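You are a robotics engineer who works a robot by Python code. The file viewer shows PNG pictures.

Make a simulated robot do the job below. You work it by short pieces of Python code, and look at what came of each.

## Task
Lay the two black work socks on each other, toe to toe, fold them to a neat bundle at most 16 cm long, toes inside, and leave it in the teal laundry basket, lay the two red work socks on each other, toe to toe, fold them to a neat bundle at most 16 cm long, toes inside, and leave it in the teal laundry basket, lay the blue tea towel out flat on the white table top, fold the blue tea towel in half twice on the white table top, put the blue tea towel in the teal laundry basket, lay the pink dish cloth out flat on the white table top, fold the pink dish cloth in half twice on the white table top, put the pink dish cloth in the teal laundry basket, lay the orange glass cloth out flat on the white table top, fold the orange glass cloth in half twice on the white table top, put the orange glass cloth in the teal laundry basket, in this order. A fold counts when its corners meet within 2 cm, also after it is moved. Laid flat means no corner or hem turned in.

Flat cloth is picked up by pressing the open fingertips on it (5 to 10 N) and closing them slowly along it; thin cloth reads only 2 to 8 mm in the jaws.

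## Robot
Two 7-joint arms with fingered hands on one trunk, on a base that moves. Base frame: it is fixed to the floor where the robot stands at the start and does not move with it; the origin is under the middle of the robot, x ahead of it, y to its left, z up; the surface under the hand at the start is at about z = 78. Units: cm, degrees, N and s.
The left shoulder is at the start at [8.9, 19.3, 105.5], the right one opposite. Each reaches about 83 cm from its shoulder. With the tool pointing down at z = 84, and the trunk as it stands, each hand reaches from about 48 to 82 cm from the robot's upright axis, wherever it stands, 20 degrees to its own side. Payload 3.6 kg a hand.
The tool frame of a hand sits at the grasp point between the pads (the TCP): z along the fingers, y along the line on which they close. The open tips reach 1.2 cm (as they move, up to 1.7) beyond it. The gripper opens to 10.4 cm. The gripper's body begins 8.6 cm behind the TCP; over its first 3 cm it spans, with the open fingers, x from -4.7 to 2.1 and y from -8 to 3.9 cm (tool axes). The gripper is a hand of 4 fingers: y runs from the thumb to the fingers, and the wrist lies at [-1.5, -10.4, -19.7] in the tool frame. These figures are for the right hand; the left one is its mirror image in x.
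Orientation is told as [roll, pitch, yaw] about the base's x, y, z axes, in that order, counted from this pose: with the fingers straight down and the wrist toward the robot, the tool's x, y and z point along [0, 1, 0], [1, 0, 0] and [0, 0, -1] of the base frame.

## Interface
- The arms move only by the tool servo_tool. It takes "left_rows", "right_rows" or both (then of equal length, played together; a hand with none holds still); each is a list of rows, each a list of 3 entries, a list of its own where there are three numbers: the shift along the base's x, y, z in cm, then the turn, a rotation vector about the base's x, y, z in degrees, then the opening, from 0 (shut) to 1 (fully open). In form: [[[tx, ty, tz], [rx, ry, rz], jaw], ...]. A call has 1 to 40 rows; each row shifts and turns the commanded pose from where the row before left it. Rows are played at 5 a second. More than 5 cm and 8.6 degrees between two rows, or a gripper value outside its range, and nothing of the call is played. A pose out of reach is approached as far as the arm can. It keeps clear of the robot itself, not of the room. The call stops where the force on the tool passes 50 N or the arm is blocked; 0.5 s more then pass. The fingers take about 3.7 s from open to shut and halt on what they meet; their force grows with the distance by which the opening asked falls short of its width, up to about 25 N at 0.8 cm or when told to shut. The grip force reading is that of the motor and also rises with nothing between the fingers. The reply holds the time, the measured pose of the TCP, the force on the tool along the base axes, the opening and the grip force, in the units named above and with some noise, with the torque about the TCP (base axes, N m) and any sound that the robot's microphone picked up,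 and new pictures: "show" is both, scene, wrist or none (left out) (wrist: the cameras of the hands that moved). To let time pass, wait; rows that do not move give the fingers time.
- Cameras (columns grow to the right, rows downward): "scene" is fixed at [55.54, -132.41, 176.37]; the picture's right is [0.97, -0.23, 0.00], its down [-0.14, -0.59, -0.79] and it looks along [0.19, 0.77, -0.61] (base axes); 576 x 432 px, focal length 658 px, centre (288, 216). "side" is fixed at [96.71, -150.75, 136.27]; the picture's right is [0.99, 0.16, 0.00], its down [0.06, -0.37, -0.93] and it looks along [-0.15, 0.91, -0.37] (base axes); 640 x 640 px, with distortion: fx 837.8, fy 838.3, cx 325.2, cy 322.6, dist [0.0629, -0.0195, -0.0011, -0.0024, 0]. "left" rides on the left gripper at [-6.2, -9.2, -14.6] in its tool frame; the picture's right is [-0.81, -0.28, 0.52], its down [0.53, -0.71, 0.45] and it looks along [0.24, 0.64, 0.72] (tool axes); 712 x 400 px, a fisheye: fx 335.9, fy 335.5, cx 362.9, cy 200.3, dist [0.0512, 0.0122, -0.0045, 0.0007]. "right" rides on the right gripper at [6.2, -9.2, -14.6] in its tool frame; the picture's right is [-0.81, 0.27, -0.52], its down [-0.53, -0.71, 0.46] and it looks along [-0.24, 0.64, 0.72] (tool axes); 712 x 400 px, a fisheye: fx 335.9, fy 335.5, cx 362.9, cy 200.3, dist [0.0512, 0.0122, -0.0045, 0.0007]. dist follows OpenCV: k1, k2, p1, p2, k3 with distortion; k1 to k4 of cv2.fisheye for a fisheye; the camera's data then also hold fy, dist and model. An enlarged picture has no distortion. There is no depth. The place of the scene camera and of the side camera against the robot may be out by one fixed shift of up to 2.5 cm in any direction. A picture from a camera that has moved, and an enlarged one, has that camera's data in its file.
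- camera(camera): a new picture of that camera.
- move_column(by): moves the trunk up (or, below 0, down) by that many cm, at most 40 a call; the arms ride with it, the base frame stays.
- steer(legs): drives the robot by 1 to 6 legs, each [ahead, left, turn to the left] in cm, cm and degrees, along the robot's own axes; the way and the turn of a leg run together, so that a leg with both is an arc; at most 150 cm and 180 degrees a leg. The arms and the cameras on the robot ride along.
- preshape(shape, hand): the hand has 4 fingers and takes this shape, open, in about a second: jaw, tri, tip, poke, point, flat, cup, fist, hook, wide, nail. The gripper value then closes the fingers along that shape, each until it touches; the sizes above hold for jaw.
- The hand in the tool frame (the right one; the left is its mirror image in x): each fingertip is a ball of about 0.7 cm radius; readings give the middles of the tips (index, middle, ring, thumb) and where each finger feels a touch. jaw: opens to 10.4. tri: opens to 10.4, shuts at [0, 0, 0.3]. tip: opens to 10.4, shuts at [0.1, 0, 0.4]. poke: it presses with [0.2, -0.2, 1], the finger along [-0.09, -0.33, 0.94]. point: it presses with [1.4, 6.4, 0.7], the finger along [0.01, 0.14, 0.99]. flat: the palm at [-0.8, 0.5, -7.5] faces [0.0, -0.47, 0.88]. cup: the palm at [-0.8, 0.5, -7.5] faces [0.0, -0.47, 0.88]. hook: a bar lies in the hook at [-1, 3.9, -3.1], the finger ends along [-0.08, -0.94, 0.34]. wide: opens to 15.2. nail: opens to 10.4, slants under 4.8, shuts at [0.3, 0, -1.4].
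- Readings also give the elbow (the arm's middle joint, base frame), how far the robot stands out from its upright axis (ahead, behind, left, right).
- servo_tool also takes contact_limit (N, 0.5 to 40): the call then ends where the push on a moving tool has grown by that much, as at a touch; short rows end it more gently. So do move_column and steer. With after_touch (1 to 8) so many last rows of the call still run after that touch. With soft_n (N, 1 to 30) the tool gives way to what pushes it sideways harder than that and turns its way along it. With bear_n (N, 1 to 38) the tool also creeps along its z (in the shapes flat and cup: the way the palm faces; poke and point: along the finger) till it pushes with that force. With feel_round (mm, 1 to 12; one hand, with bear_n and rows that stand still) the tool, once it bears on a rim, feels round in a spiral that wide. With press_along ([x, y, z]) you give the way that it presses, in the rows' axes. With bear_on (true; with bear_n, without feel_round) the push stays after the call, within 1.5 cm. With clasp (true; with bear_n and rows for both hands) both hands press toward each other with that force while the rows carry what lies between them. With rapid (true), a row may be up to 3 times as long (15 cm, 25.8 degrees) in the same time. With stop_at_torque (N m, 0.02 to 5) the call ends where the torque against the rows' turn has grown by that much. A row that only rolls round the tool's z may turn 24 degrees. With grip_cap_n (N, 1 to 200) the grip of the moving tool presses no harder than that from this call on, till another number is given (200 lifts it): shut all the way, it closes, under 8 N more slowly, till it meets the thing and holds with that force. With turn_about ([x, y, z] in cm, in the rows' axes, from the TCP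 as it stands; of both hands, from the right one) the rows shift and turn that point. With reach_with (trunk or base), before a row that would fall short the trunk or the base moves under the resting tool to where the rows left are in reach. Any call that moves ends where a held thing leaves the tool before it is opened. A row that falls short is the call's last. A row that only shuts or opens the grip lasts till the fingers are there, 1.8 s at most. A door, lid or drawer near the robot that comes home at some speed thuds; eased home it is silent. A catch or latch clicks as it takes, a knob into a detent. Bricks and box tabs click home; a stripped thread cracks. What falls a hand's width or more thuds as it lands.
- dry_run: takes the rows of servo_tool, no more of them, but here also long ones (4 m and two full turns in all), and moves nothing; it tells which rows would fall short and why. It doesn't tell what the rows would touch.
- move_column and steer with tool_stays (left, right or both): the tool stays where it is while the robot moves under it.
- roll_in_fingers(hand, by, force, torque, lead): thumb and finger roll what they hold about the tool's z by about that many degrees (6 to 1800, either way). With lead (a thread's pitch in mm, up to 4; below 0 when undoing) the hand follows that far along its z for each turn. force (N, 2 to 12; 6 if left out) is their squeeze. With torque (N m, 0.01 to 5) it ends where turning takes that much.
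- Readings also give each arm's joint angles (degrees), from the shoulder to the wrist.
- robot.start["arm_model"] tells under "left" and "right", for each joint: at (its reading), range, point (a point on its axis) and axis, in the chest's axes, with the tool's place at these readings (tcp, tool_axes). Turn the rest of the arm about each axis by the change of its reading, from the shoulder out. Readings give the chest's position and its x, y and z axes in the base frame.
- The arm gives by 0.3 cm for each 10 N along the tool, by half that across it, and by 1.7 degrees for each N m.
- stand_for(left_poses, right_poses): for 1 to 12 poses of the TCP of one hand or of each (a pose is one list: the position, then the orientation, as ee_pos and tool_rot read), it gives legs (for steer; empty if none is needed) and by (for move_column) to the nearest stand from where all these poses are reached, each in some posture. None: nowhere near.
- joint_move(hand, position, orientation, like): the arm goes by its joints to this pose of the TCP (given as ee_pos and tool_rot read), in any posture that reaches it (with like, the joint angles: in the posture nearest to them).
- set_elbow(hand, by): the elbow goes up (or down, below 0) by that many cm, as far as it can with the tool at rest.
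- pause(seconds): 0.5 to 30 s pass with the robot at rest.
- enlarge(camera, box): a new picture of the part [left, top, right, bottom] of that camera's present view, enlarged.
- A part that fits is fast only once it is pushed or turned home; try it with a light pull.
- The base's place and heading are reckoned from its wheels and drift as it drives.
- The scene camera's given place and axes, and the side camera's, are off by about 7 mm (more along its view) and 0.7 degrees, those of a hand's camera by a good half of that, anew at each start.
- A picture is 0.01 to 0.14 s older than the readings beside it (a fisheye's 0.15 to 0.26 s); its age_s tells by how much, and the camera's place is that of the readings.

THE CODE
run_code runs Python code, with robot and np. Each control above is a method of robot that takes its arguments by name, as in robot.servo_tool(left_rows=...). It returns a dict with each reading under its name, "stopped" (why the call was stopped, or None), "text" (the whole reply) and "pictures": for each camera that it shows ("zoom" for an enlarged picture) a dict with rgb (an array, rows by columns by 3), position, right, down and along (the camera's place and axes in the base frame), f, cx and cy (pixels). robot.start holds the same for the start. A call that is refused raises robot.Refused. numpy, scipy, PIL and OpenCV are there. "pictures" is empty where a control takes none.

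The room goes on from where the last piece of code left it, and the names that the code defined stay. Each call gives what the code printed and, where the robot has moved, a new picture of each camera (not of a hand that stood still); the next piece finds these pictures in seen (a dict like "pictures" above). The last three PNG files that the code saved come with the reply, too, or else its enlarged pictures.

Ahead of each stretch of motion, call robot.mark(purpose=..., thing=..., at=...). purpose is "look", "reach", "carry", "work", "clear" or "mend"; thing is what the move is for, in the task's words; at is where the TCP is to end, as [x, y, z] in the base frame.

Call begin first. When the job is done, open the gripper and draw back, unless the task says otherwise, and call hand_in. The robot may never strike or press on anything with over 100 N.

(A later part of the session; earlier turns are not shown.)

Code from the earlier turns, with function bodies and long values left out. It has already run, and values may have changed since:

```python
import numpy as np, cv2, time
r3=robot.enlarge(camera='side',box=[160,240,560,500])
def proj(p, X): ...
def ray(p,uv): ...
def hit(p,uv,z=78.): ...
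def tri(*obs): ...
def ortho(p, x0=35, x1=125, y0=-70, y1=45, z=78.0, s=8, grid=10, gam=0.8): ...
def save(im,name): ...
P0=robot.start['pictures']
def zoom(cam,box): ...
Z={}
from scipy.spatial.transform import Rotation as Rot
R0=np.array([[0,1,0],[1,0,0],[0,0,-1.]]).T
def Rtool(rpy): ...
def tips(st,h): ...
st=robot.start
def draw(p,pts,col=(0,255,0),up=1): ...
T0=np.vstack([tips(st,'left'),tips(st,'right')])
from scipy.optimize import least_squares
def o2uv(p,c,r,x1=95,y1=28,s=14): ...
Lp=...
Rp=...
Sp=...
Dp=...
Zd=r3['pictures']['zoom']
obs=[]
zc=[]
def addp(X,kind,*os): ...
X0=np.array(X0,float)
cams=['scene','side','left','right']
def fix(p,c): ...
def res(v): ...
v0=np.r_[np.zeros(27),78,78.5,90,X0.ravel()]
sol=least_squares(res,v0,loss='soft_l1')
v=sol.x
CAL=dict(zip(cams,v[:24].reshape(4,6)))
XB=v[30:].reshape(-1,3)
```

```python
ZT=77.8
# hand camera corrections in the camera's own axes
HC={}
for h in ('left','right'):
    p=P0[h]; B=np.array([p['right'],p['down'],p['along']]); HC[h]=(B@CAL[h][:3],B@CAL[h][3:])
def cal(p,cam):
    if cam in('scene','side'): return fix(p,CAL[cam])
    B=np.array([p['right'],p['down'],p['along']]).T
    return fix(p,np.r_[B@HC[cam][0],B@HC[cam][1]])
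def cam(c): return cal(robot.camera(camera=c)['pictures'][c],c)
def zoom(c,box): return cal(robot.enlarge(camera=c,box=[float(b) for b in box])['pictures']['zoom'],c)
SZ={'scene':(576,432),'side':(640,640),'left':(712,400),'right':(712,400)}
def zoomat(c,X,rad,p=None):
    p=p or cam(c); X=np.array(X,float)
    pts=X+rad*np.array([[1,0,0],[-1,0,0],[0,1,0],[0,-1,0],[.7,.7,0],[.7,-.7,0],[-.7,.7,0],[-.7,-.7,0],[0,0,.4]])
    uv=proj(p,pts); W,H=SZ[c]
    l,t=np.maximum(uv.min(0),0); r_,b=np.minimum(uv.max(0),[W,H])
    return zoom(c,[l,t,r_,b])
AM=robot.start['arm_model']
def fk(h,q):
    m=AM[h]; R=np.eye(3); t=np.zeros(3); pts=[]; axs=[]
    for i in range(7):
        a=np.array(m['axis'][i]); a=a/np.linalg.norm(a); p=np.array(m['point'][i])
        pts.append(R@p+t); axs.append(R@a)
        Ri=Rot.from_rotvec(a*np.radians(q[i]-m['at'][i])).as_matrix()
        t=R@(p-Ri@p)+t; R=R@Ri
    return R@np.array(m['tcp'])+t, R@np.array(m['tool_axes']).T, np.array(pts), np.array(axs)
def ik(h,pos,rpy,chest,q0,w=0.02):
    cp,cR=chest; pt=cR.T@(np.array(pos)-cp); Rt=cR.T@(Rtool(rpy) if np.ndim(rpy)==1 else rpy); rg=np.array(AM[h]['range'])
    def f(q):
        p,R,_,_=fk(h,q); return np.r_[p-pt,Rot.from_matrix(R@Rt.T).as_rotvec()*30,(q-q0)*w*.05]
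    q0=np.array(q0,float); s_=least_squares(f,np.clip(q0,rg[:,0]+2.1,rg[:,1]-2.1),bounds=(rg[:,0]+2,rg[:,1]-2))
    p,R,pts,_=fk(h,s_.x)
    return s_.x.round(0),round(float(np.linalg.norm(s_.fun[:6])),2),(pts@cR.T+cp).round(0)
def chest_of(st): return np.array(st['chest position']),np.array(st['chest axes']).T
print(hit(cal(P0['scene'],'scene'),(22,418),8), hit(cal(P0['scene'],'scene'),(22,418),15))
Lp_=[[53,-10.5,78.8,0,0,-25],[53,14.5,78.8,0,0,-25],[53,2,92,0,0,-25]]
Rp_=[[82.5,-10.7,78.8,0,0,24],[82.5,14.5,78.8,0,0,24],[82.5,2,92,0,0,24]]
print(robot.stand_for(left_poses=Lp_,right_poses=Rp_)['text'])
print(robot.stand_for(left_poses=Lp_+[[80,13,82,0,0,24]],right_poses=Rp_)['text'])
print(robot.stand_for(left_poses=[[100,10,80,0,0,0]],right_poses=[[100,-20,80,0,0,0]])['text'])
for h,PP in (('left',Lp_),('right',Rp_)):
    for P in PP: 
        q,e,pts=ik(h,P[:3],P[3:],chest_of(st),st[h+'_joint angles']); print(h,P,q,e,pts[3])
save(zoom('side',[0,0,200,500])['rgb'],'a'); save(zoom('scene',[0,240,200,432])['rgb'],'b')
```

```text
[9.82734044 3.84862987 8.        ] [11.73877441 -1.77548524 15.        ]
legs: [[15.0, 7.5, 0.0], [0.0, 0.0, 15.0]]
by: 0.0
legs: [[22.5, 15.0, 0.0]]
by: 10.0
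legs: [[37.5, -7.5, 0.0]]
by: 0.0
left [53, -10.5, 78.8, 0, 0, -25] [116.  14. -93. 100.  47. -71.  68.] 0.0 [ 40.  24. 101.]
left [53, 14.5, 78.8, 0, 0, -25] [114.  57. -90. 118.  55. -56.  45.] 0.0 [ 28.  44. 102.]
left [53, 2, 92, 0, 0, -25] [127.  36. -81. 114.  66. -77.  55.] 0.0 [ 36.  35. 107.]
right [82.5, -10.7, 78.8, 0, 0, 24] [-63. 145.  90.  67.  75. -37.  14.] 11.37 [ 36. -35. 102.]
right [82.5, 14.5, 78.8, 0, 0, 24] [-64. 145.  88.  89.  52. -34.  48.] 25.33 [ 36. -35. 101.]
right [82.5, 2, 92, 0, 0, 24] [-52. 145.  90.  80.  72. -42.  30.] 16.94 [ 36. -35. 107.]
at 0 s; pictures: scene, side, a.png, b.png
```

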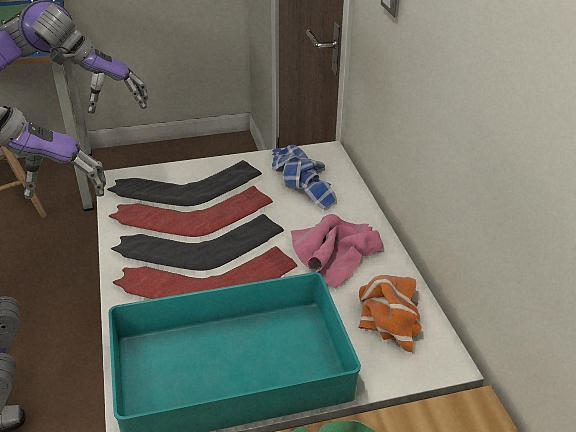

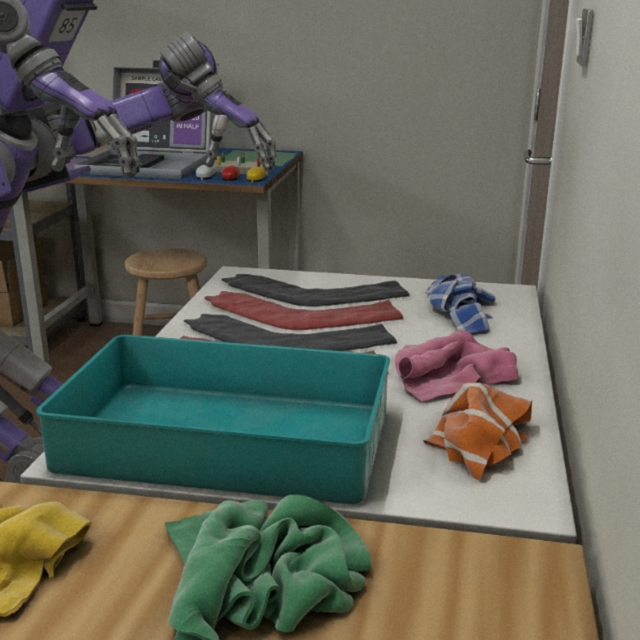

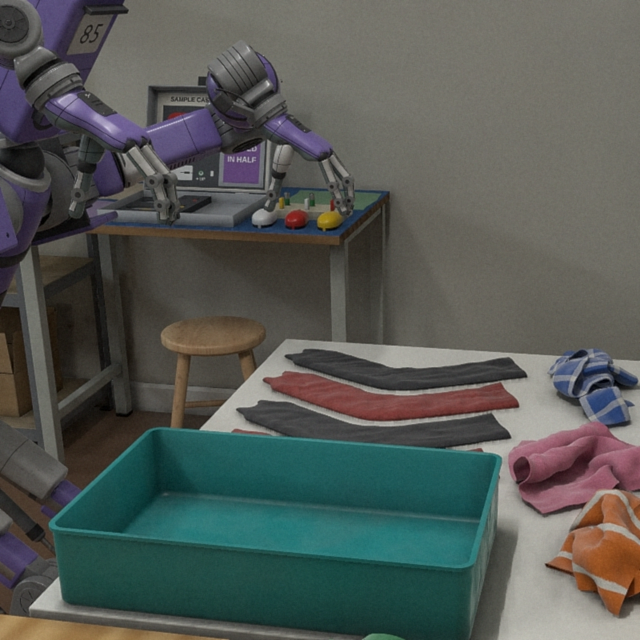

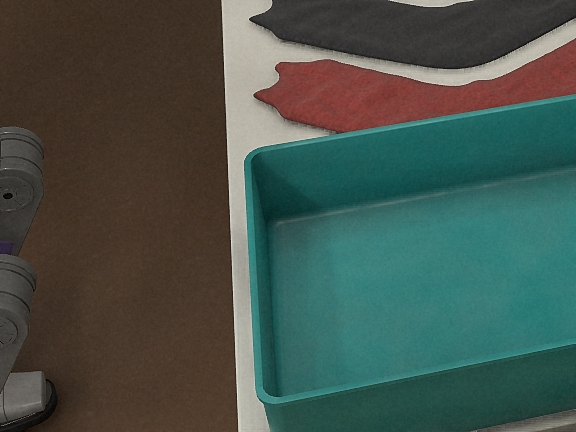

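```python
from scipy.spatial.transform import Slerp
from scipy.interpolate import PchipInterpolator
ST=dict(robot.start); JAW={'left':1.,'right':1.}
def upd(r):
    for k,v_ in r.items():
        if k not in('pictures','text'): ST[k]=v_
    return r
def pose(h): return np.array(ST[h+'_ee_pos'],float), Rtool(ST[h+'_tool_rot'])
def asR(o): return Rtool(o) if np.ndim(o)==1 else np.array(o)
def track(start,wps):
    """wps: list of (pos, orientation or None, jaw or None); returns arrays of knots"""
    P=[np.array(start[0],float)]; Rr=[start[1]]; J=[start[2]]
    for w in wps:
        P.append(P[-1] if w[0] is None else np.array(w[0],float))
        Rr.append(Rr[-1] if len(w)<2 or w[1] is None else asR(w[1]))
        J.append(J[-1] if len(w)<3 or w[2] is None else w[2])
    return np.array(P),Rr,np.array(J,float)
def plan(L=None,R=None,step=2.5,ang=6.,starts=None,ease=True,n=None,jstep=.12):
    T={}
    for h,w in (('left',L),('right',R)):
        if w is not None: T[h]=track(starts[h] if starts else pose(h)+(JAW[h],),w)
    K=len(next(iter(T.values()))[0]); dur=np.full(K-1,1e-3)
    for P,Rr,J in T.values():
        assert len(P)==K
        for i in range(K-1):
            a=np.degrees(Rot.from_matrix(Rr[i+1]@Rr[i].T).magnitude())
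            dur[i]=max(dur[i],np.linalg.norm(P[i+1]-P[i])/step,a/ang,abs(J[i+1]-J[i])/jstep)
    t=np.r_[0,np.cumsum(dur)]; N=n or max(1,int(np.ceil(t[-1]+(1.5 if ease and t[-1]>2 else 0)-1e-6)))
    while True:
        if ease and N>4:
            wv=np.ones(N); wv[[0,-1]]=.45; wv[[1,-2]]=.8
        else: wv=np.ones(N)
        tt=np.minimum(np.r_[0,np.cumsum(wv)]/wv.sum()*t[-1],t[-1]); out={}; ok=True
        for h,(P,Rr,J) in T.items():
            Pp=PchipInterpolator(t,P)(tt) if K>2 else np.array([np.interp(tt,t,P[:,k]) for k in range(3)]).T
            Rp=Slerp(t,Rot.from_matrix(np.array(Rr)))(tt); Jp=np.interp(tt,t,J); rows=[]
            for i in range(N):
                d=Pp[i+1]-Pp[i]; rv=np.degrees((Rp[i+1]*Rp[i].inv()).as_rotvec())
                if np.linalg.norm(d)>4.9 or np.linalg.norm(rv)>8.4: ok=False
                rows.append([[round(float(x),3) for x in d],[round(float(x),3) for x in rv],float(np.clip(round(Jp[i+1],3),0,1))])
            out[h+'_rows']=rows
        if ok: return out
        N+=1
def brief(r=None):
    s_=f"t={ST.get('time_s')} stopped={ST.get('stopped')}"
    for h in ('left','right'):
        s_+=f"\n {h[0].upper()} pos{ST[h+'_ee_pos']} rot{ST[h+'_tool_rot']} F{ST[h+'_ft_force']} w={ST[h+'_grip_width']} gf={ST[h+'_finger_force']} elbow{ST[h+'_elbow']}"
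    print(s_)
def play(rows,**kw):
    N=len(next(iter(rows.values()))); r=None
    k=int(np.ceil(N/40)); cuts=np.linspace(0,N,k+1).astype(int)
    for a,b in zip(cuts[:-1],cuts[1:]):
        r=upd(robot.servo_tool(**{h:v_[a:b] for h,v_ in rows.items()},**kw))
        for h in rows: JAW[h[:-5]]=rows[h][b-1][2]
        if r['stopped']: break
    return r
def go(L=None,R=None,step=2.5,ang=6.,ease=True,n=None,jstep=.12,**kw):
    r=play(plan(L,R,step,ang,ease=ease,n=n,jstep=jstep),**kw); brief(); return r
def dry(L=None,R=None,stand=None):
    """dry run of waypoints; stand=(dx,dy,dth) emulates another stand"""
    def tr(w):
        if w is None or stand is None: return w
        bx,by,bh=ST['robot x, y, heading']; Rz=Rot.from_euler('z',bh-stand[2],degrees=True).as_matrix(); o=[]
        for x in w: o.append((None if x[0] is None else Rz@(np.array(x[0],float)-[stand[0],stand[1],0])+[bx,by,0], None if len(x)<2 or x[1] is None else Rz@asR(x[1])))
        return o
    rows={}
    for h,w in (('left',tr(L)),('right',tr(R))):
        if w is None: continue
        P,Rr,J=track(pose(h)+(JAW[h],),w)
        rows[h+'_rows']=[[list(map(float,P[i+1]-P[i])),list(map(float,np.degrees(Rot.from_matrix(Rr[i+1]@Rr[i].T).as_rotvec()))),float(J[i+1])] for i in range(len(P)-1)]
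    return robot.dry_run(**rows)['text']
Lw=[([53.5,-10.3,84],[0,0,-25]),([53.5,-10.3,78.8],),([54,0,92],),([53.5,14.5,79],),([53.5,14.5,86],),([66,10,99],[0,0,0]),([80,13,82],[0,0,24])]
Rw=[([82,-11,84],[0,0,24]),([82,-11,78.8],),([81.5,0,92],),([82,14.2,79],),([80,0,92],),([70,-20,95],),([70,-20,95],)]
for sd in [(15,7.5,15),(15,0,20),(18,5,10),(20,0,0),(14,0,10),(12,0,25)]:
    print(sd,dry(Lw,Rw,sd),'\n')
```

```text
(15, 7.5, 15) every row is in reach
left fingertips at the last pose, as now bent (base frame): [[70.2, -10.9, 81.7], [70.1, -9.2, 81.6], [69.9, -7.5, 82.0], [58.6, -12.1, 81.8]]
right fingertips at the last pose, as now bent (base frame): [[52.0, -39.0, 94.7], [52.3, -40.7, 94.6], [52.6, -42.4, 95.0], [40.5, -41.5, 94.8]] 

(15, 0, 20) right hand would fall short: row 4 (row 4: joint 2 at its end (1 is at the shoulder); short by 3.0 cm and 0.0 degrees; another posture of the arm reaches the last pose; with reach_with the robot looks for a place from which the rows are in reach)
left fingertips at the last pose, as now bent (base frame): [[71.6, -9.9, 81.7], [71.5, -8.2, 81.6], [71.5, -6.5, 82.0], [59.8, -10.1, 81.8]]
right fingertips at the last pose, as now bent (base frame): [[50.9, -36.3, 94.7], [51.1, -38.0, 94.6], [51.2, -39.7, 95.0], [39.3, -37.8, 94.8]] 

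(18, 5, 10) left hand would fall short: row 1, 4, 5 (row 1: the arm would meet the other arm; short by 0.9 cm and 1.0 degrees; another posture of the arm reaches the last pose; with reach_with the robot looks for a place from which the rows are in reach)
right hand would fall short: row 4, 5 (row 4: joint 2 at its end (1 is at the shoulder); short by 7.0 cm and 0.0 degrees; another posture of the arm reaches the last pose; with reach_with the robot looks for a place from which the rows are in reach)
left fingertips at the last pose, as now bent (base frame): [[68.4, -1.8, 81.7], [68.1, -0.1, 81.6], [67.8, 1.6, 82.0], [56.9, -4.0, 81.8]]
right fingertips at the last pose, as now bent (base frame): [[52.6, -31.4, 94.7], [53.1, -33.0, 94.6], [53.6, -34.7, 95.0], [41.4, -34.9, 94.8]] 

(20, 0, 0) left hand would fall short: row 3, 4, 5, 6 (row 3: joint 4 at its end (1 is at the shoulder); short by 7.4 cm and 0.0 degrees; another posture of the arm reaches the last pose; with reach_with the robot looks for a place from which the rows are in reach)
right hand would fall short: row 3, 4, 5 (row 3: joint 2 at its end (1 is at the shoulder); short by 7.4 cm and 0.0 degrees; another posture of the arm reaches the last pose; with reach_with the robot looks for a place from which the rows are in reach)
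left fingertips at the last pose, as now bent (base frame): [[65.7, 15.1, 81.7], [65.1, 16.7, 81.6], [64.5, 18.3, 82.0], [54.8, 10.9, 81.8]]
right fingertips at the last pose, as now bent (base frame): [[55.3, -16.8, 94.7], [56.1, -18.3, 94.6], [56.8, -19.9, 95.0], [44.9, -22.2, 94.8]] 

(14, 0, 10) right hand would fall short: row 4, 5 (row 4: joint 2 at its end (1 is at the shoulder); short by 17.2 cm and 0.0 degrees; another posture of the arm reaches the last pose; with reach_with the robot looks for a place from which the rows are in reach)
left fingertips at the last pose, as now bent (base frame): [[73.2, 2.5, 81.7], [72.9, 4.2, 81.6], [72.6, 5.8, 82.0], [61.7, 0.2, 81.8]]
right fingertips at the last pose, as now bent (base frame): [[57.4, -27.2, 94.7], [57.9, -28.8, 94.6], [58.4, -30.4, 95.0], [46.2, -30.6, 94.8]] 

(12, 0, 25) every row is in reach
left fingertips at the last pose, as now bent (base frame): [[73.1, -17.3, 81.7], [73.3, -15.6, 81.6], [73.4, -13.9, 82.0], [61.5, -16.6, 81.8]]
right fingertips at the last pose, as now bent (base frame): [[50.2, -41.9, 94.7], [50.3, -43.6, 94.6], [50.3, -45.3, 95.0], [38.5, -42.3, 94.8]]
at 0 s; pictures: scene, side
```

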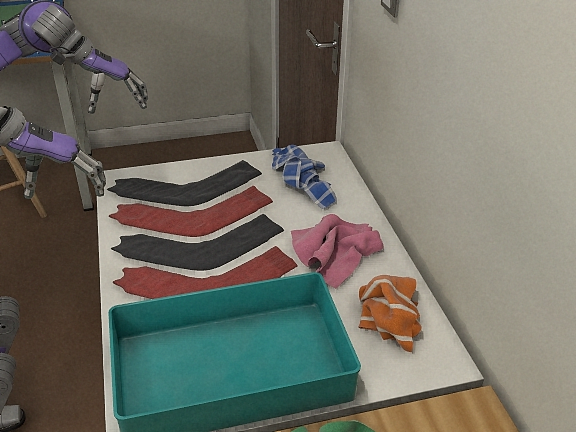

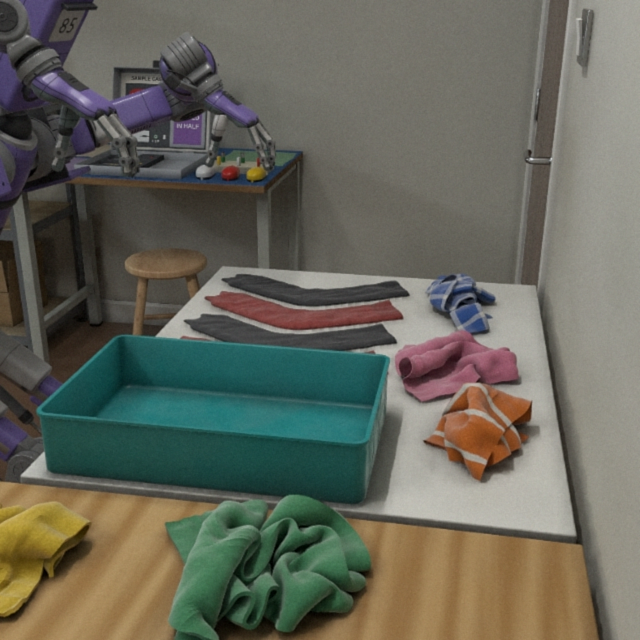

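```python
def gam(im,g=.6): return (255*(im/255.)**g).astype(np.uint8)
a=zoomat('left',[54,0,78],10); b=zoomat('side',[55,3,78],10); c=zoomat('scene',[55,-3,78],11)
save(gam(a['rgb']),'a'); save(gam(b['rgb']),'b'); save(cv2.resize(gam(c['rgb']),None,fx=1.5,fy=1.5),'c')
```

```text
at 0 s; pictures: a.png, b.png, c.png
```

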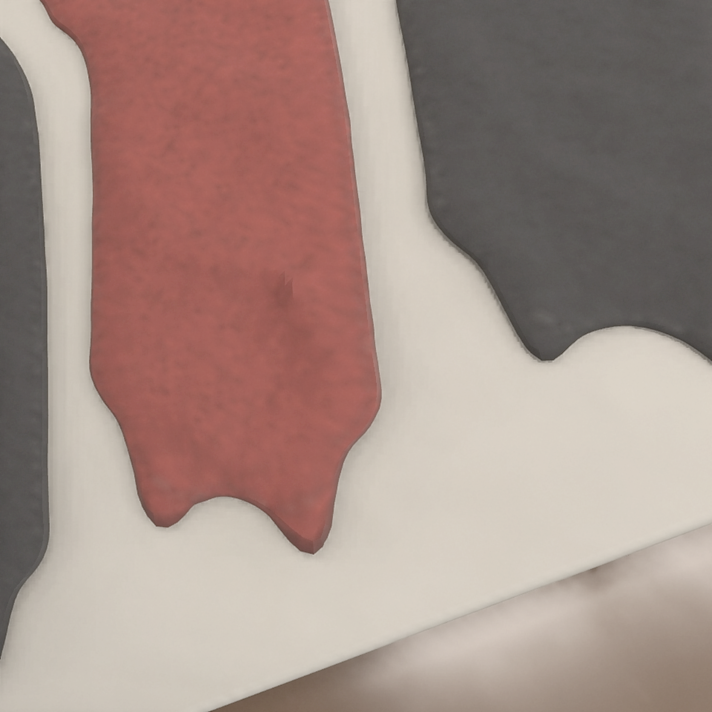

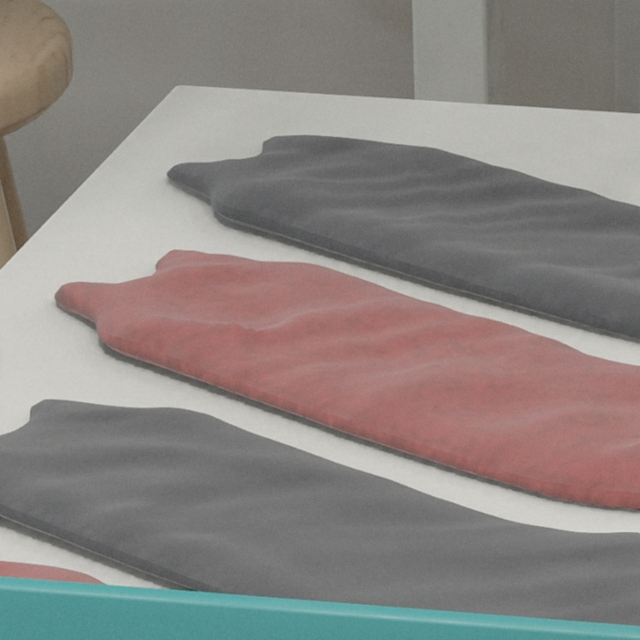

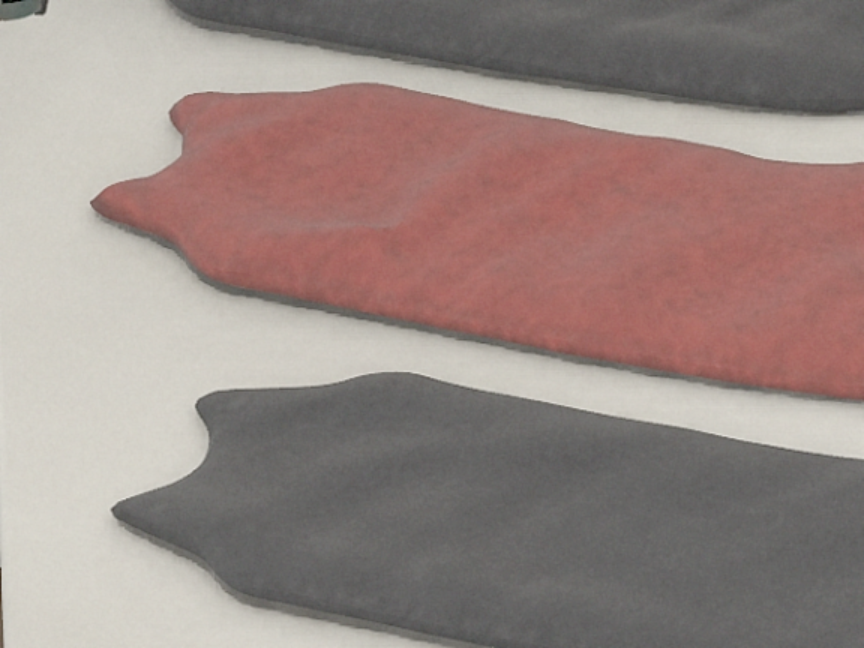

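```python
def tile(ims,h=560):
    return np.hstack([cv2.resize(i,(int(i.shape[1]*h/i.shape[0]),h),interpolation=cv2.INTER_CUBIC) for i in ims])
C0={}
for nm,X,hc in (('blue',[99,7,80],'left'),('pink',[99,-22,80],'right'),('orange',[103,-46,80],'right')):
    C0[nm]=[zoomat(c,X,15) for c in ('scene','side',hc)]
    save(tile([gam(z['rgb'],.8) for z in C0[nm]]),nm)
```

```text
at 0 s; pictures: blue.png, pink.png, orange.png
```

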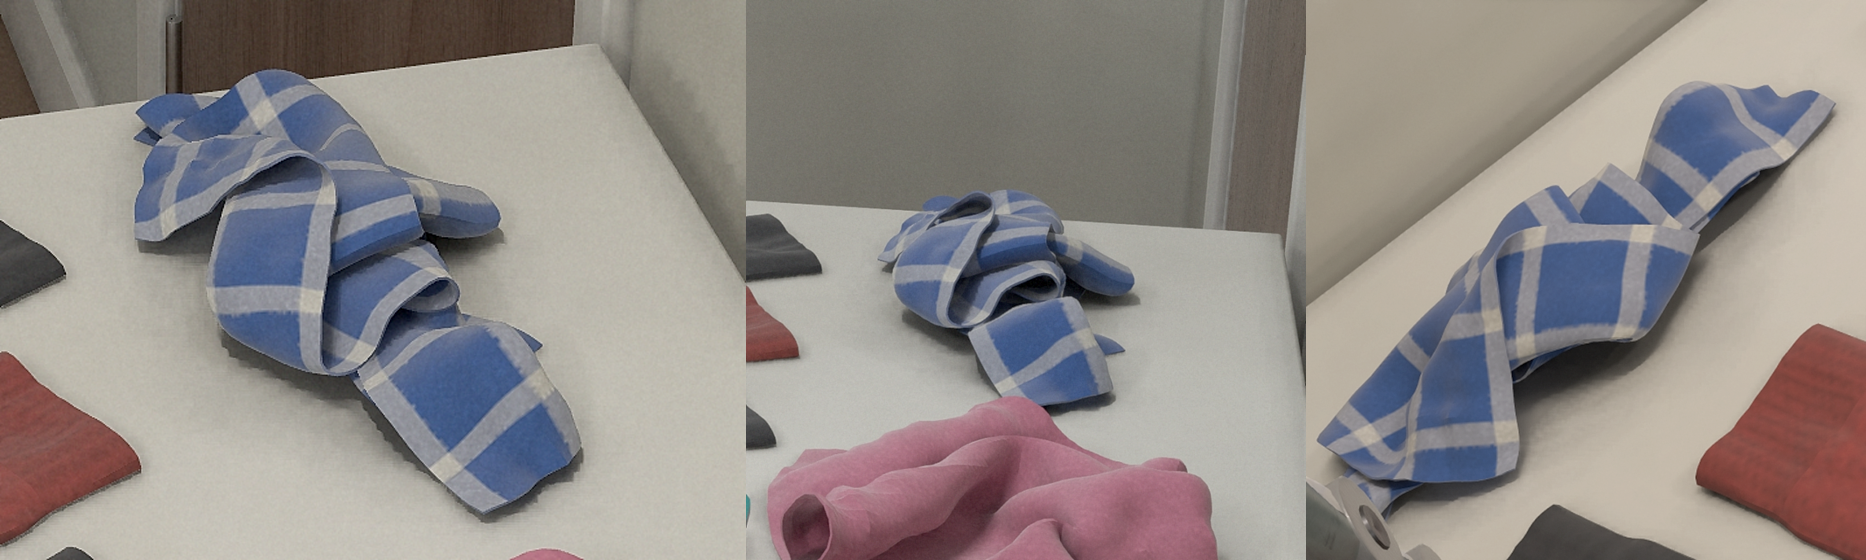

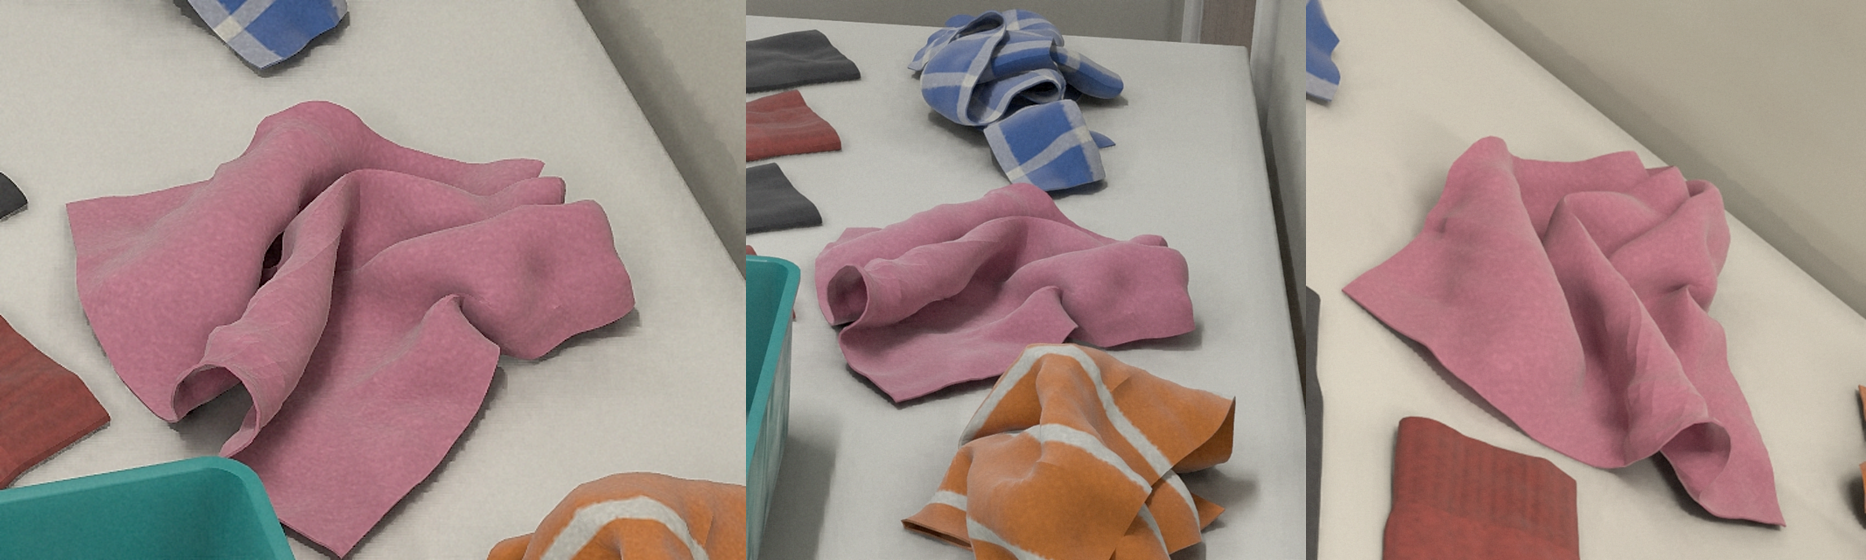

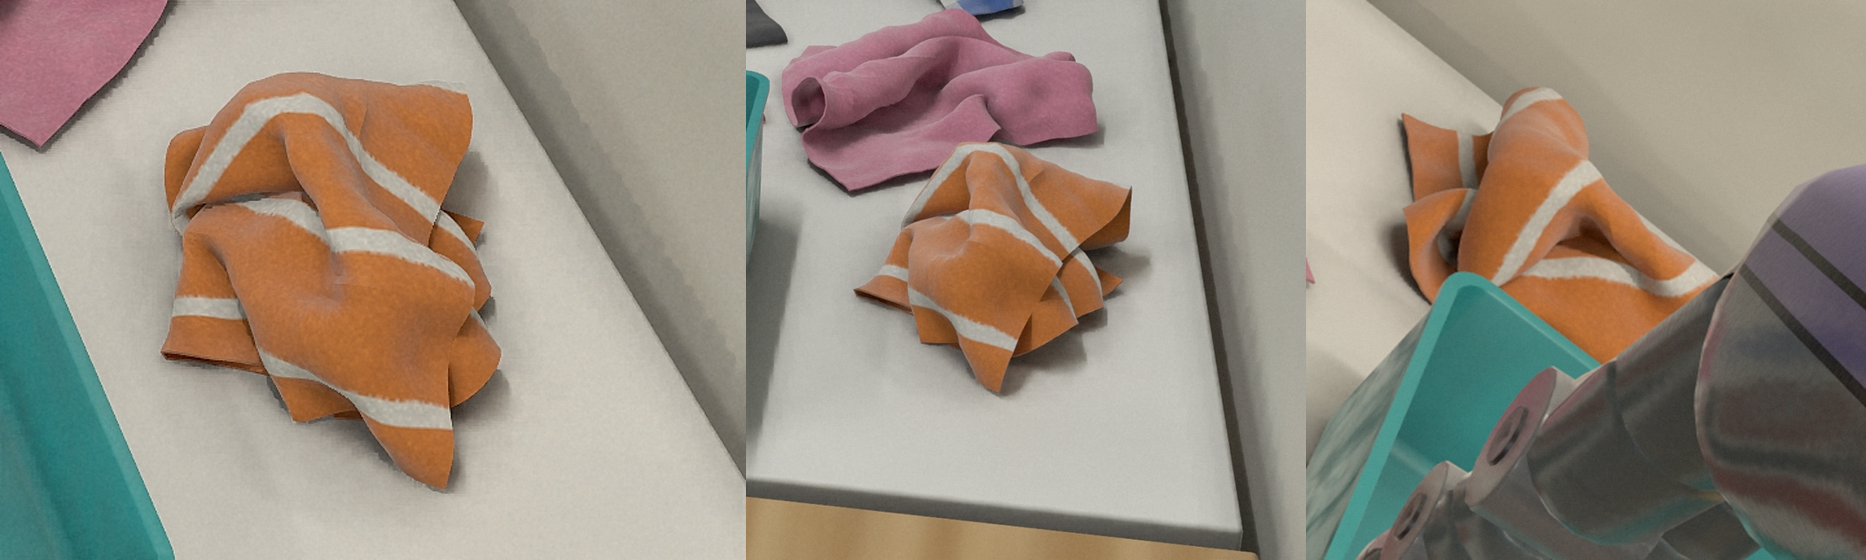

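```python
def chest_at(sd,st=None):
    st=st or ST; bx,by,bh=st['robot x, y, heading']; cp,cR=chest_of(st); Rz=Rot.from_euler('z',sd[2]-bh,degrees=True).as_matrix()
    return Rz@(cp-[bx,by,0])+[sd[0],sd[1],0],Rz@cR
qL=np.array([120,35,-85,105,55,-70,55.]); 
print(fk('left',qL)[0])
# mirrored seed for the right arm
best=[]
pL,RL,ptsL,_=fk('left',qL)
for s3 in (1,-1):
  for s5 in (1,-1):
    for s7 in (1,-1):
      for s6 in (1,-1):
        q=qL*[1,1,s3,1,s5,s6,s7]; p,R,pts,_=fk('right',q); best.append((round(float(np.linalg.norm(p-pL*[1,-1,1])),1),q))
best.sort(key=lambda a:a[0]); print(best[:2]); qR=best[0][1]
for sd in [(15,7.5,15),(17,7,18),(18,8,20)]:
    ch=chest_at(sd); print(sd)
    for P in [[56.5,-12,78.8,0,0,-25],[56.5,13,78.8,0,0,-25],[54,14.5,78.8,0,0,-25],[80,13,82,0,0,24]]:
        q,e,pts=ik('left',P[:3],P[3:],ch,qL); print(' L',P,q,e,pts[3],pts[5])
    for P in [[81,-11,78.8,0,0,24],[81,14,78.8,0,0,24],[70,9,79,0,0,24],[84,15,82,0,0,24],[80,13,79,0,0,114],[80,13,79,0,0,-66],[55,-48,81,0,0,0],[55,-48,81,0,0,90],[55,-48,81,0,0,-90]]:
        q,e,pts=ik('right',P[:3],P[3:],ch,qR); print(' R',P,q,e,pts[3],pts[5])
save(ortho(cal(Z['R'],'right'),40,95,-40,28,z=78.2,s=14,grid=5),'a')
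```

```text
[54.42658331  4.13406165 12.08106458]
[(0.0, array([120.,  35., -85., 105.,  55., -70.,  55.])), (6.3, array([120.,  35., -85., 105.,  55., -70., -55.]))]
(15, 7.5, 15)
 L [56.5, -12, 78.8, 0, 0, -25] [112. -19. -94.  93.  42. -80.  75.] 0.0 [49. 23. 99.] [48. -6. 99.]
 L [56.5, 13, 78.8, 0, 0, -25] [111.  28. -91. 128.  43. -74.  65.] 0.0 [43. 47. 99.] [48. 19. 99.]
 L [54, 14.5, 78.8, 0, 0, -25] [110.  32. -92. 135.  41. -75.  66.] 0.0 [41. 49. 98.] [45. 20. 99.]
 L [80, 13, 82, 0, 0, 24] [119.  -5. -88.  62.  47. -81.  79.] 0.0 [ 50.  31. 102.] [ 70.  10. 102.]
 R [81, -11, 78.8, 0, 0, 24] [112.  70. -86.  95.  71. -47.  22.] 0.0 [ 48. -33. 103.] [ 72. -17.  99.]
 R [81, 14, 78.8, 0, 0, 24] [114.  35. -87.  87.  53. -61.  51.] 0.0 [ 58. -17. 101.] [72.  8. 99.]
 R [70, 9, 79, 0, 0, 24] [112.  50. -88. 119.  45. -70.  66.] 0.0 [ 55. -25. 101.] [61.  3. 99.]
 R [84, 15, 82, 0, 0, 24] [117.  31. -85.  78.  58. -62.  44.] 0.0 [ 59. -15. 102.] [ 75.   9. 102.]
 R [80, 13, 79, 0, 0, 114] [109.  16. -56.  34.  94. -90. -85.] 0.0 [59. -7. 99.] [86.  4. 99.]
 R [80, 13, 79, 0, 0, -66] [ 115.    8.  -85.   56.   50. -110.  124.] 0.0 [ 59.  -2. 100.] [74. 22. 99.]
 R [55, -48, 81, 0, 0, 0] [ 141.  131. -101.   98.   93.  -57.  -21.] 0.0 [ 18. -38. 100.] [ 45. -50. 101.]
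 R [55, -48, 81, 0, 0, 90] [ 137.   99. -110.   49.  124. -104. -123.] 0.0 [ 35. -40. 104.] [ 57. -58. 101.]
 R [55, -48, 81, 0, 0, -90] [118. 116. -95. 112.  52. -87. 106.] 0.0 [ 25. -40. 107.] [ 54. -38. 101.]
(17, 7, 18)
 L [56.5, -12, 78.8, 0, 0, -25] [102. -21. -90.  95.  34. -87.  69.] 0.13 [48. 23. 94.] [48. -6. 98.]
 L [56.5, 13, 78.8, 0, 0, -25] [111.  26. -92. 131.  42. -75.  65.] 0.0 [43. 47. 98.] [48. 19. 99.]
 L [54, 14.5, 78.8, 0, 0, -25] [110.  30. -92. 137.  40. -76.  67.] 0.0 [41. 49. 98.] [45. 20. 99.]
 L [80, 13, 82, 0, 0, 24] [119.  -6. -88.  66.  47. -82.  80.] 0.0 [ 50.  32. 102.] [ 70.  10. 102.]
 R [81, -11, 78.8, 0, 0, 24] [113.  77. -88. 103.  69. -46.  27.] 0.0 [ 50. -34. 104.] [ 72. -17.  99.]
 R [81, 14, 78.8, 0, 0, 24] [114.  40. -87.  95.  51. -64.  57.] 0.0 [ 61. -18. 101.] [72.  8. 99.]
 R [70, 9, 79, 0, 0, 24] [111.  55. -88. 125.  44. -73.  71.] 0.0 [ 57. -25. 101.] [61.  3. 99.]
 R [84, 15, 82, 0, 0, 24] [117.  37. -85.  87.  56. -64.  50.] 0.0 [ 62. -16. 102.] [ 75.   9. 102.]
 R [80, 13, 79, 0, 0, 114] [105.  27. -58.  53.  98. -87. -75.] 0.0 [ 61. -11.  97.] [86.  4. 99.]
 R [80, 13, 79, 0, 0, -66] [ 116.   14.  -87.   67.   54. -113.  131.] 0.0 [ 62.  -4. 101.] [74. 22. 99.]
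 R [55, -48, 81, 0, 0, 0] [143. 139. -98. 100.  92. -61. -24.] 0.0 [ 19. -37.  99.] [ 45. -50. 101.]
 R [55, -48, 81, 0, 0, 90] [ 152.  109. -110.   55.  111. -110. -119.] 0.0 [ 35. -40. 101.] [ 57. -58. 101.]
 R [55, -48, 81, 0, 0, -90] [119. 124. -97. 116.  51. -86. 105.] 0.0 [ 25. -39. 107.] [ 54. -38. 101.]
(18, 8, 20)
 L [56.5, -12, 78.8, 0, 0, -25] [ 99. -21. -90.  98.  32. -87.  68.] 1.79 [48. 24. 93.] [48. -4. 98.]
 L [56.5, 13, 78.8, 0, 0, -25] [111.  22. -93. 130.  41. -76.  67.] 0.0 [44. 47. 98.] [48. 19. 99.]
 L [54, 14.5, 78.8, 0, 0, -25] [110.  26. -93. 136.  40. -78.  68.] 0.0 [43. 49. 98.] [45. 20. 99.]
 L [80, 13, 82, 0, 0, 24] [119.  -9. -89.  65.  47. -83.  81.] 0.0 [ 51.  32. 102.] [ 70.  10. 102.]
 R [81, -11, 78.8, 0, 0, 24] [113.  83. -90. 106.  69. -45.  27.] 0.0 [ 49. -34. 104.] [ 72. -17.  99.]
 R [81, 14, 78.8, 0, 0, 24] [113.  46. -87. 101.  50. -64.  59.] 0.0 [ 62. -19. 101.] [72.  8. 99.]
 R [70, 9, 79, 0, 0, 24] [111.  60. -88. 130.  43. -73.  72.] 0.0 [ 58. -25. 101.] [61.  3. 99.]
 R [84, 15, 82, 0, 0, 24] [117.  43. -85.  93.  55. -65.  53.] 0.0 [ 63. -17. 102.] [ 75.   9. 102.]
 R [80, 13, 79, 0, 0, 114] [102.  34. -58.  62.  99. -86. -72.] 0.0 [ 62. -13.  96.] [86.  4. 99.]
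 R [80, 13, 79, 0, 0, -66] [ 118.   21.  -91.   75.   59. -113.  136.] 0.0 [ 64.  -5. 102.] [74. 22. 99.]
 R [55, -48, 81, 0, 0, 0] [145. 142. -96.  97.  92. -65. -28.] 0.0 [ 20. -35.  97.] [ 45. -50. 101.]
 R [55, -48, 81, 0, 0, 90] [ 151.  111. -106.   51.  108. -113. -123.] 0.0 [ 36. -38. 101.] [ 57. -58. 101.]
 R [55, -48, 81, 0, 0, -90] [120. 129. -98. 115.  51. -84. 102.] 0.0 [ 25. -38. 107.] [ 54. -38. 101.]
at 0 s; pictures: a.png
```

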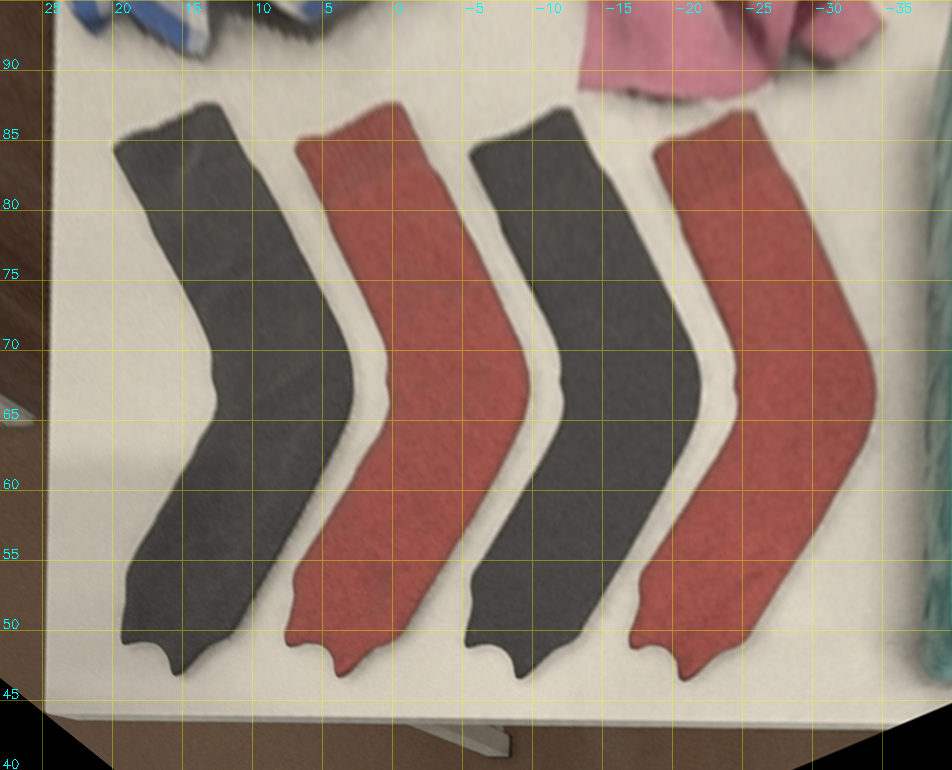

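```python
def leg_to(x,y,th):
    bx,by,bh=ST['robot x, y, heading']; dth=th-bh; a=np.radians(bh+dth/2); d=np.array([x-bx,y-by]); k=np.sinc(np.radians(dth)/2/np.pi)
    return [round(float((d[0]*np.cos(a)+d[1]*np.sin(a))/k),2),round(float((-d[0]*np.sin(a)+d[1]*np.cos(a))/k),2),round(float(dth),2)]
robot.mark(purpose='reach',thing='black work sock',at=[53.9,-10.6,79])
lg=leg_to(14.5,5.5,14); print(lg)
r=upd(robot.steer(legs=[lg])); print(r['text'])
```

```text
[14.93, 3.62, 13.8]
time_s: 1.7
left_ee_pos: [63.56, 27.92, 104.49]
left_tool_rot: [0.0, 0.0, 14.1]
left_ft_force: [0.1, -0.1, -0.2]
left_ft_torque: [0.02, 0.01, 0.02]
left_grip_width: 10.37
left_finger_force: 0.0
left_shape: jaw
left_fingertips: [[-0.65, 5.79, 0.26], [1.11, 5.95, 0.43], [2.77, 6.01, -0.12], [-0.02, -5.9, 0.21]]
left_joint angles: [141.8, 39.2, -74.8, 109.5, 76.0, -97.1, 67.3]
left_elbow: [38.0, 49.2, 113.8]
right_ee_pos: [63.67, -15.69, 111.72]
right_tool_rot: [-0.2, 0.0, 14.2]
right_ft_force: [0.0, 0.2, -0.2]
right_ft_torque: [-0.02, -0.01, -0.01]
right_grip_width: 10.37
right_finger_force: 0.0
right_shape: jaw
right_fingertips: [[0.61, 5.81, 0.26], [-1.1, 5.9, 0.4], [-2.8, 5.87, -0.07], [0.06, -5.9, 0.17]]
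right_joint angles: [46.1, 116.3, 23.9, 113.5, 110.1, -76.9, 32.2]
right_elbow: [34.1, -37.9, 120.6]
trunk travel left (down, up): [-28.4, 25.2]
robot x, y, heading: [14.32, 5.43, 14.1]
stands out: [61.0, 29.0, 44.0, 54.0]
chest position: [21.44, 7.13, 106.68]
chest axes: [[0.794, 0.1987, -0.5745], [-0.2429, 0.9701, -0.0001], [0.5573, 0.1396, 0.8185]]
at 2 s; pictures: scene, right, left, side
```

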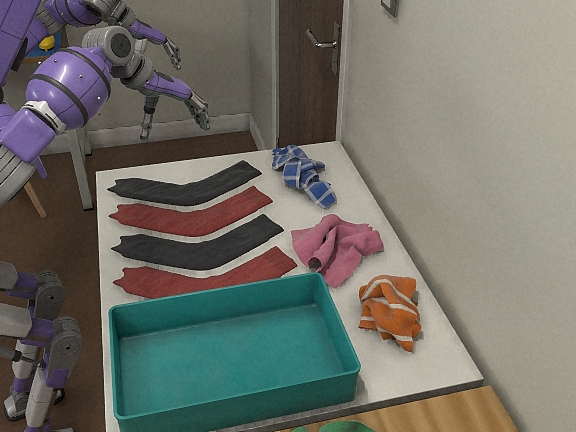

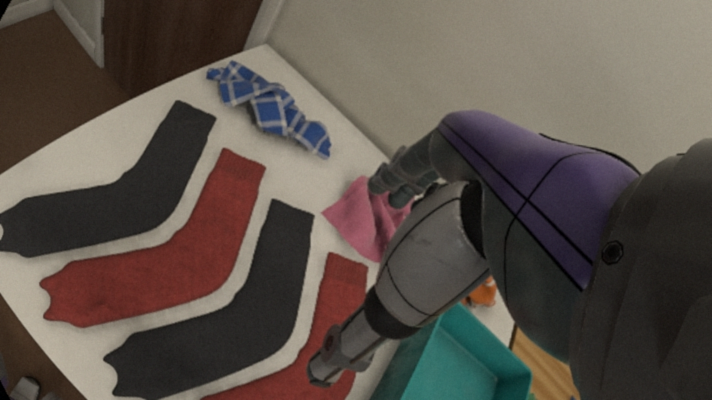

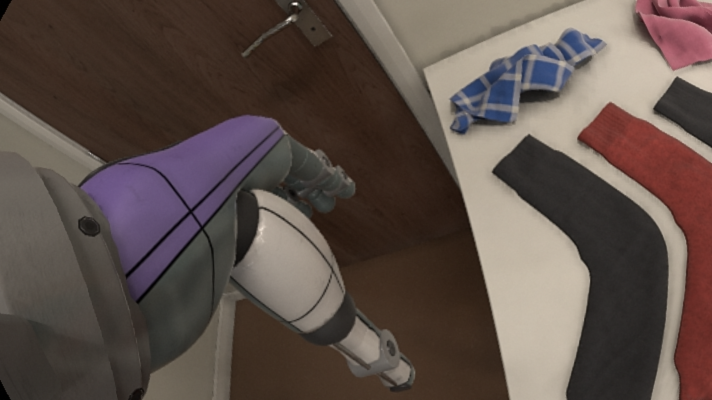

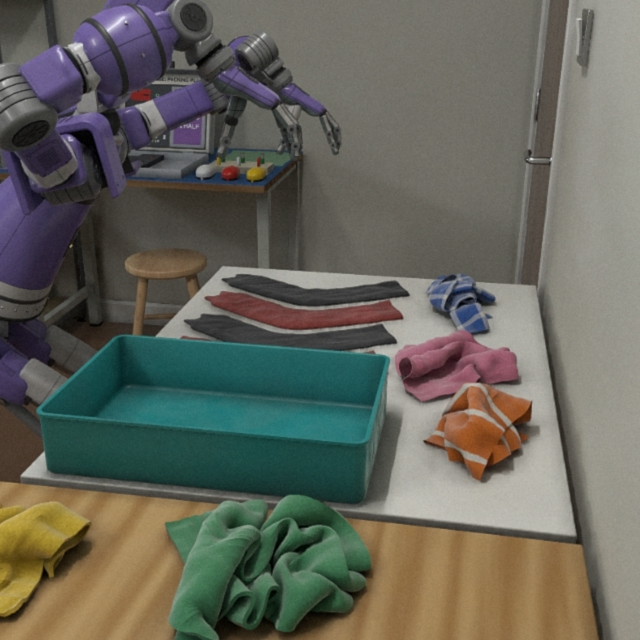

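```python
save(ortho(zoom('right',[0,30,400,400]),40,95,-40,28,z=78.2,s=14,grid=5),'a')
ch=chest_of(ST)
q1,e,pts=ik('right',[80.7,-11.7,88],[0,0,25.5],ch,[118,70,-86,95,71,-50,22]); print(q1,e,pts[3])
q0=np.array(ST['right_joint angles'])
for a in np.linspace(0,1,7):
    p,R,pts,_=fk('right',q0+(q1-q0)*a); print((ch[1]@p+ch[0]).round(0),(ch[1]@pts[3]+ch[0]).round(0))
Lw=[([53.9,-10.6,84],[0,0,-28]),([53.9,-10.6,79],),([56.5,-12.1,79],),([56.5,-12,90],),([56.7,3,90],),([56.7,12.9,79.5],),([54.1,14.4,79.5],),([54,14.4,86],)]
Rw=[([80.7,-11.7,84],[0,0,25.5]),([80.7,-11.7,79],),([78,-13,79],),([78,-13,90],),([78.2,2,90],),([78.2,12,79.5],),([80.9,13.3,79.5],),([80,12,86],)]
print(dry(Lw,Rw))
```

```text
[123.  68. -84.  95.  78. -59.  19.] 0.0 [ 49. -35. 105.]
[ 64. -16. 112.] [ 34. -38. 121.]
[ 67. -21. 109.] [ 34. -40. 116.]
[ 70. -24. 104.] [ 35. -41. 111.]
[ 73. -23.  98.] [ 37. -41. 107.]
[ 76. -20.  93.] [ 41. -40. 105.]
[ 78. -16.  90.] [ 45. -37. 104.]
[ 81. -12.  88.] [ 48. -35. 105.]
right hand would fall short: row 7 (row 7: joint 1, 2 at its end (1 is at the shoulder); short by 1.2 cm and 0.0 degrees; another posture of the arm reaches the last pose; with reach_with the robot looks for a place from which the rows are in reach)
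left fingertips at the last pose, as now bent (base frame): [[58.8, 11.1, 85.7], [59.7, 12.6, 85.6], [60.6, 14.0, 86.0], [48.8, 17.2, 85.8]]
right fingertips at the last pose, as now bent (base frame): [[84.9, 15.0, 85.7], [85.8, 13.5, 85.6], [86.5, 12.0, 86.0], [74.6, 9.4, 85.8]]
at 2 s; pictures: scene, side, a.png
```

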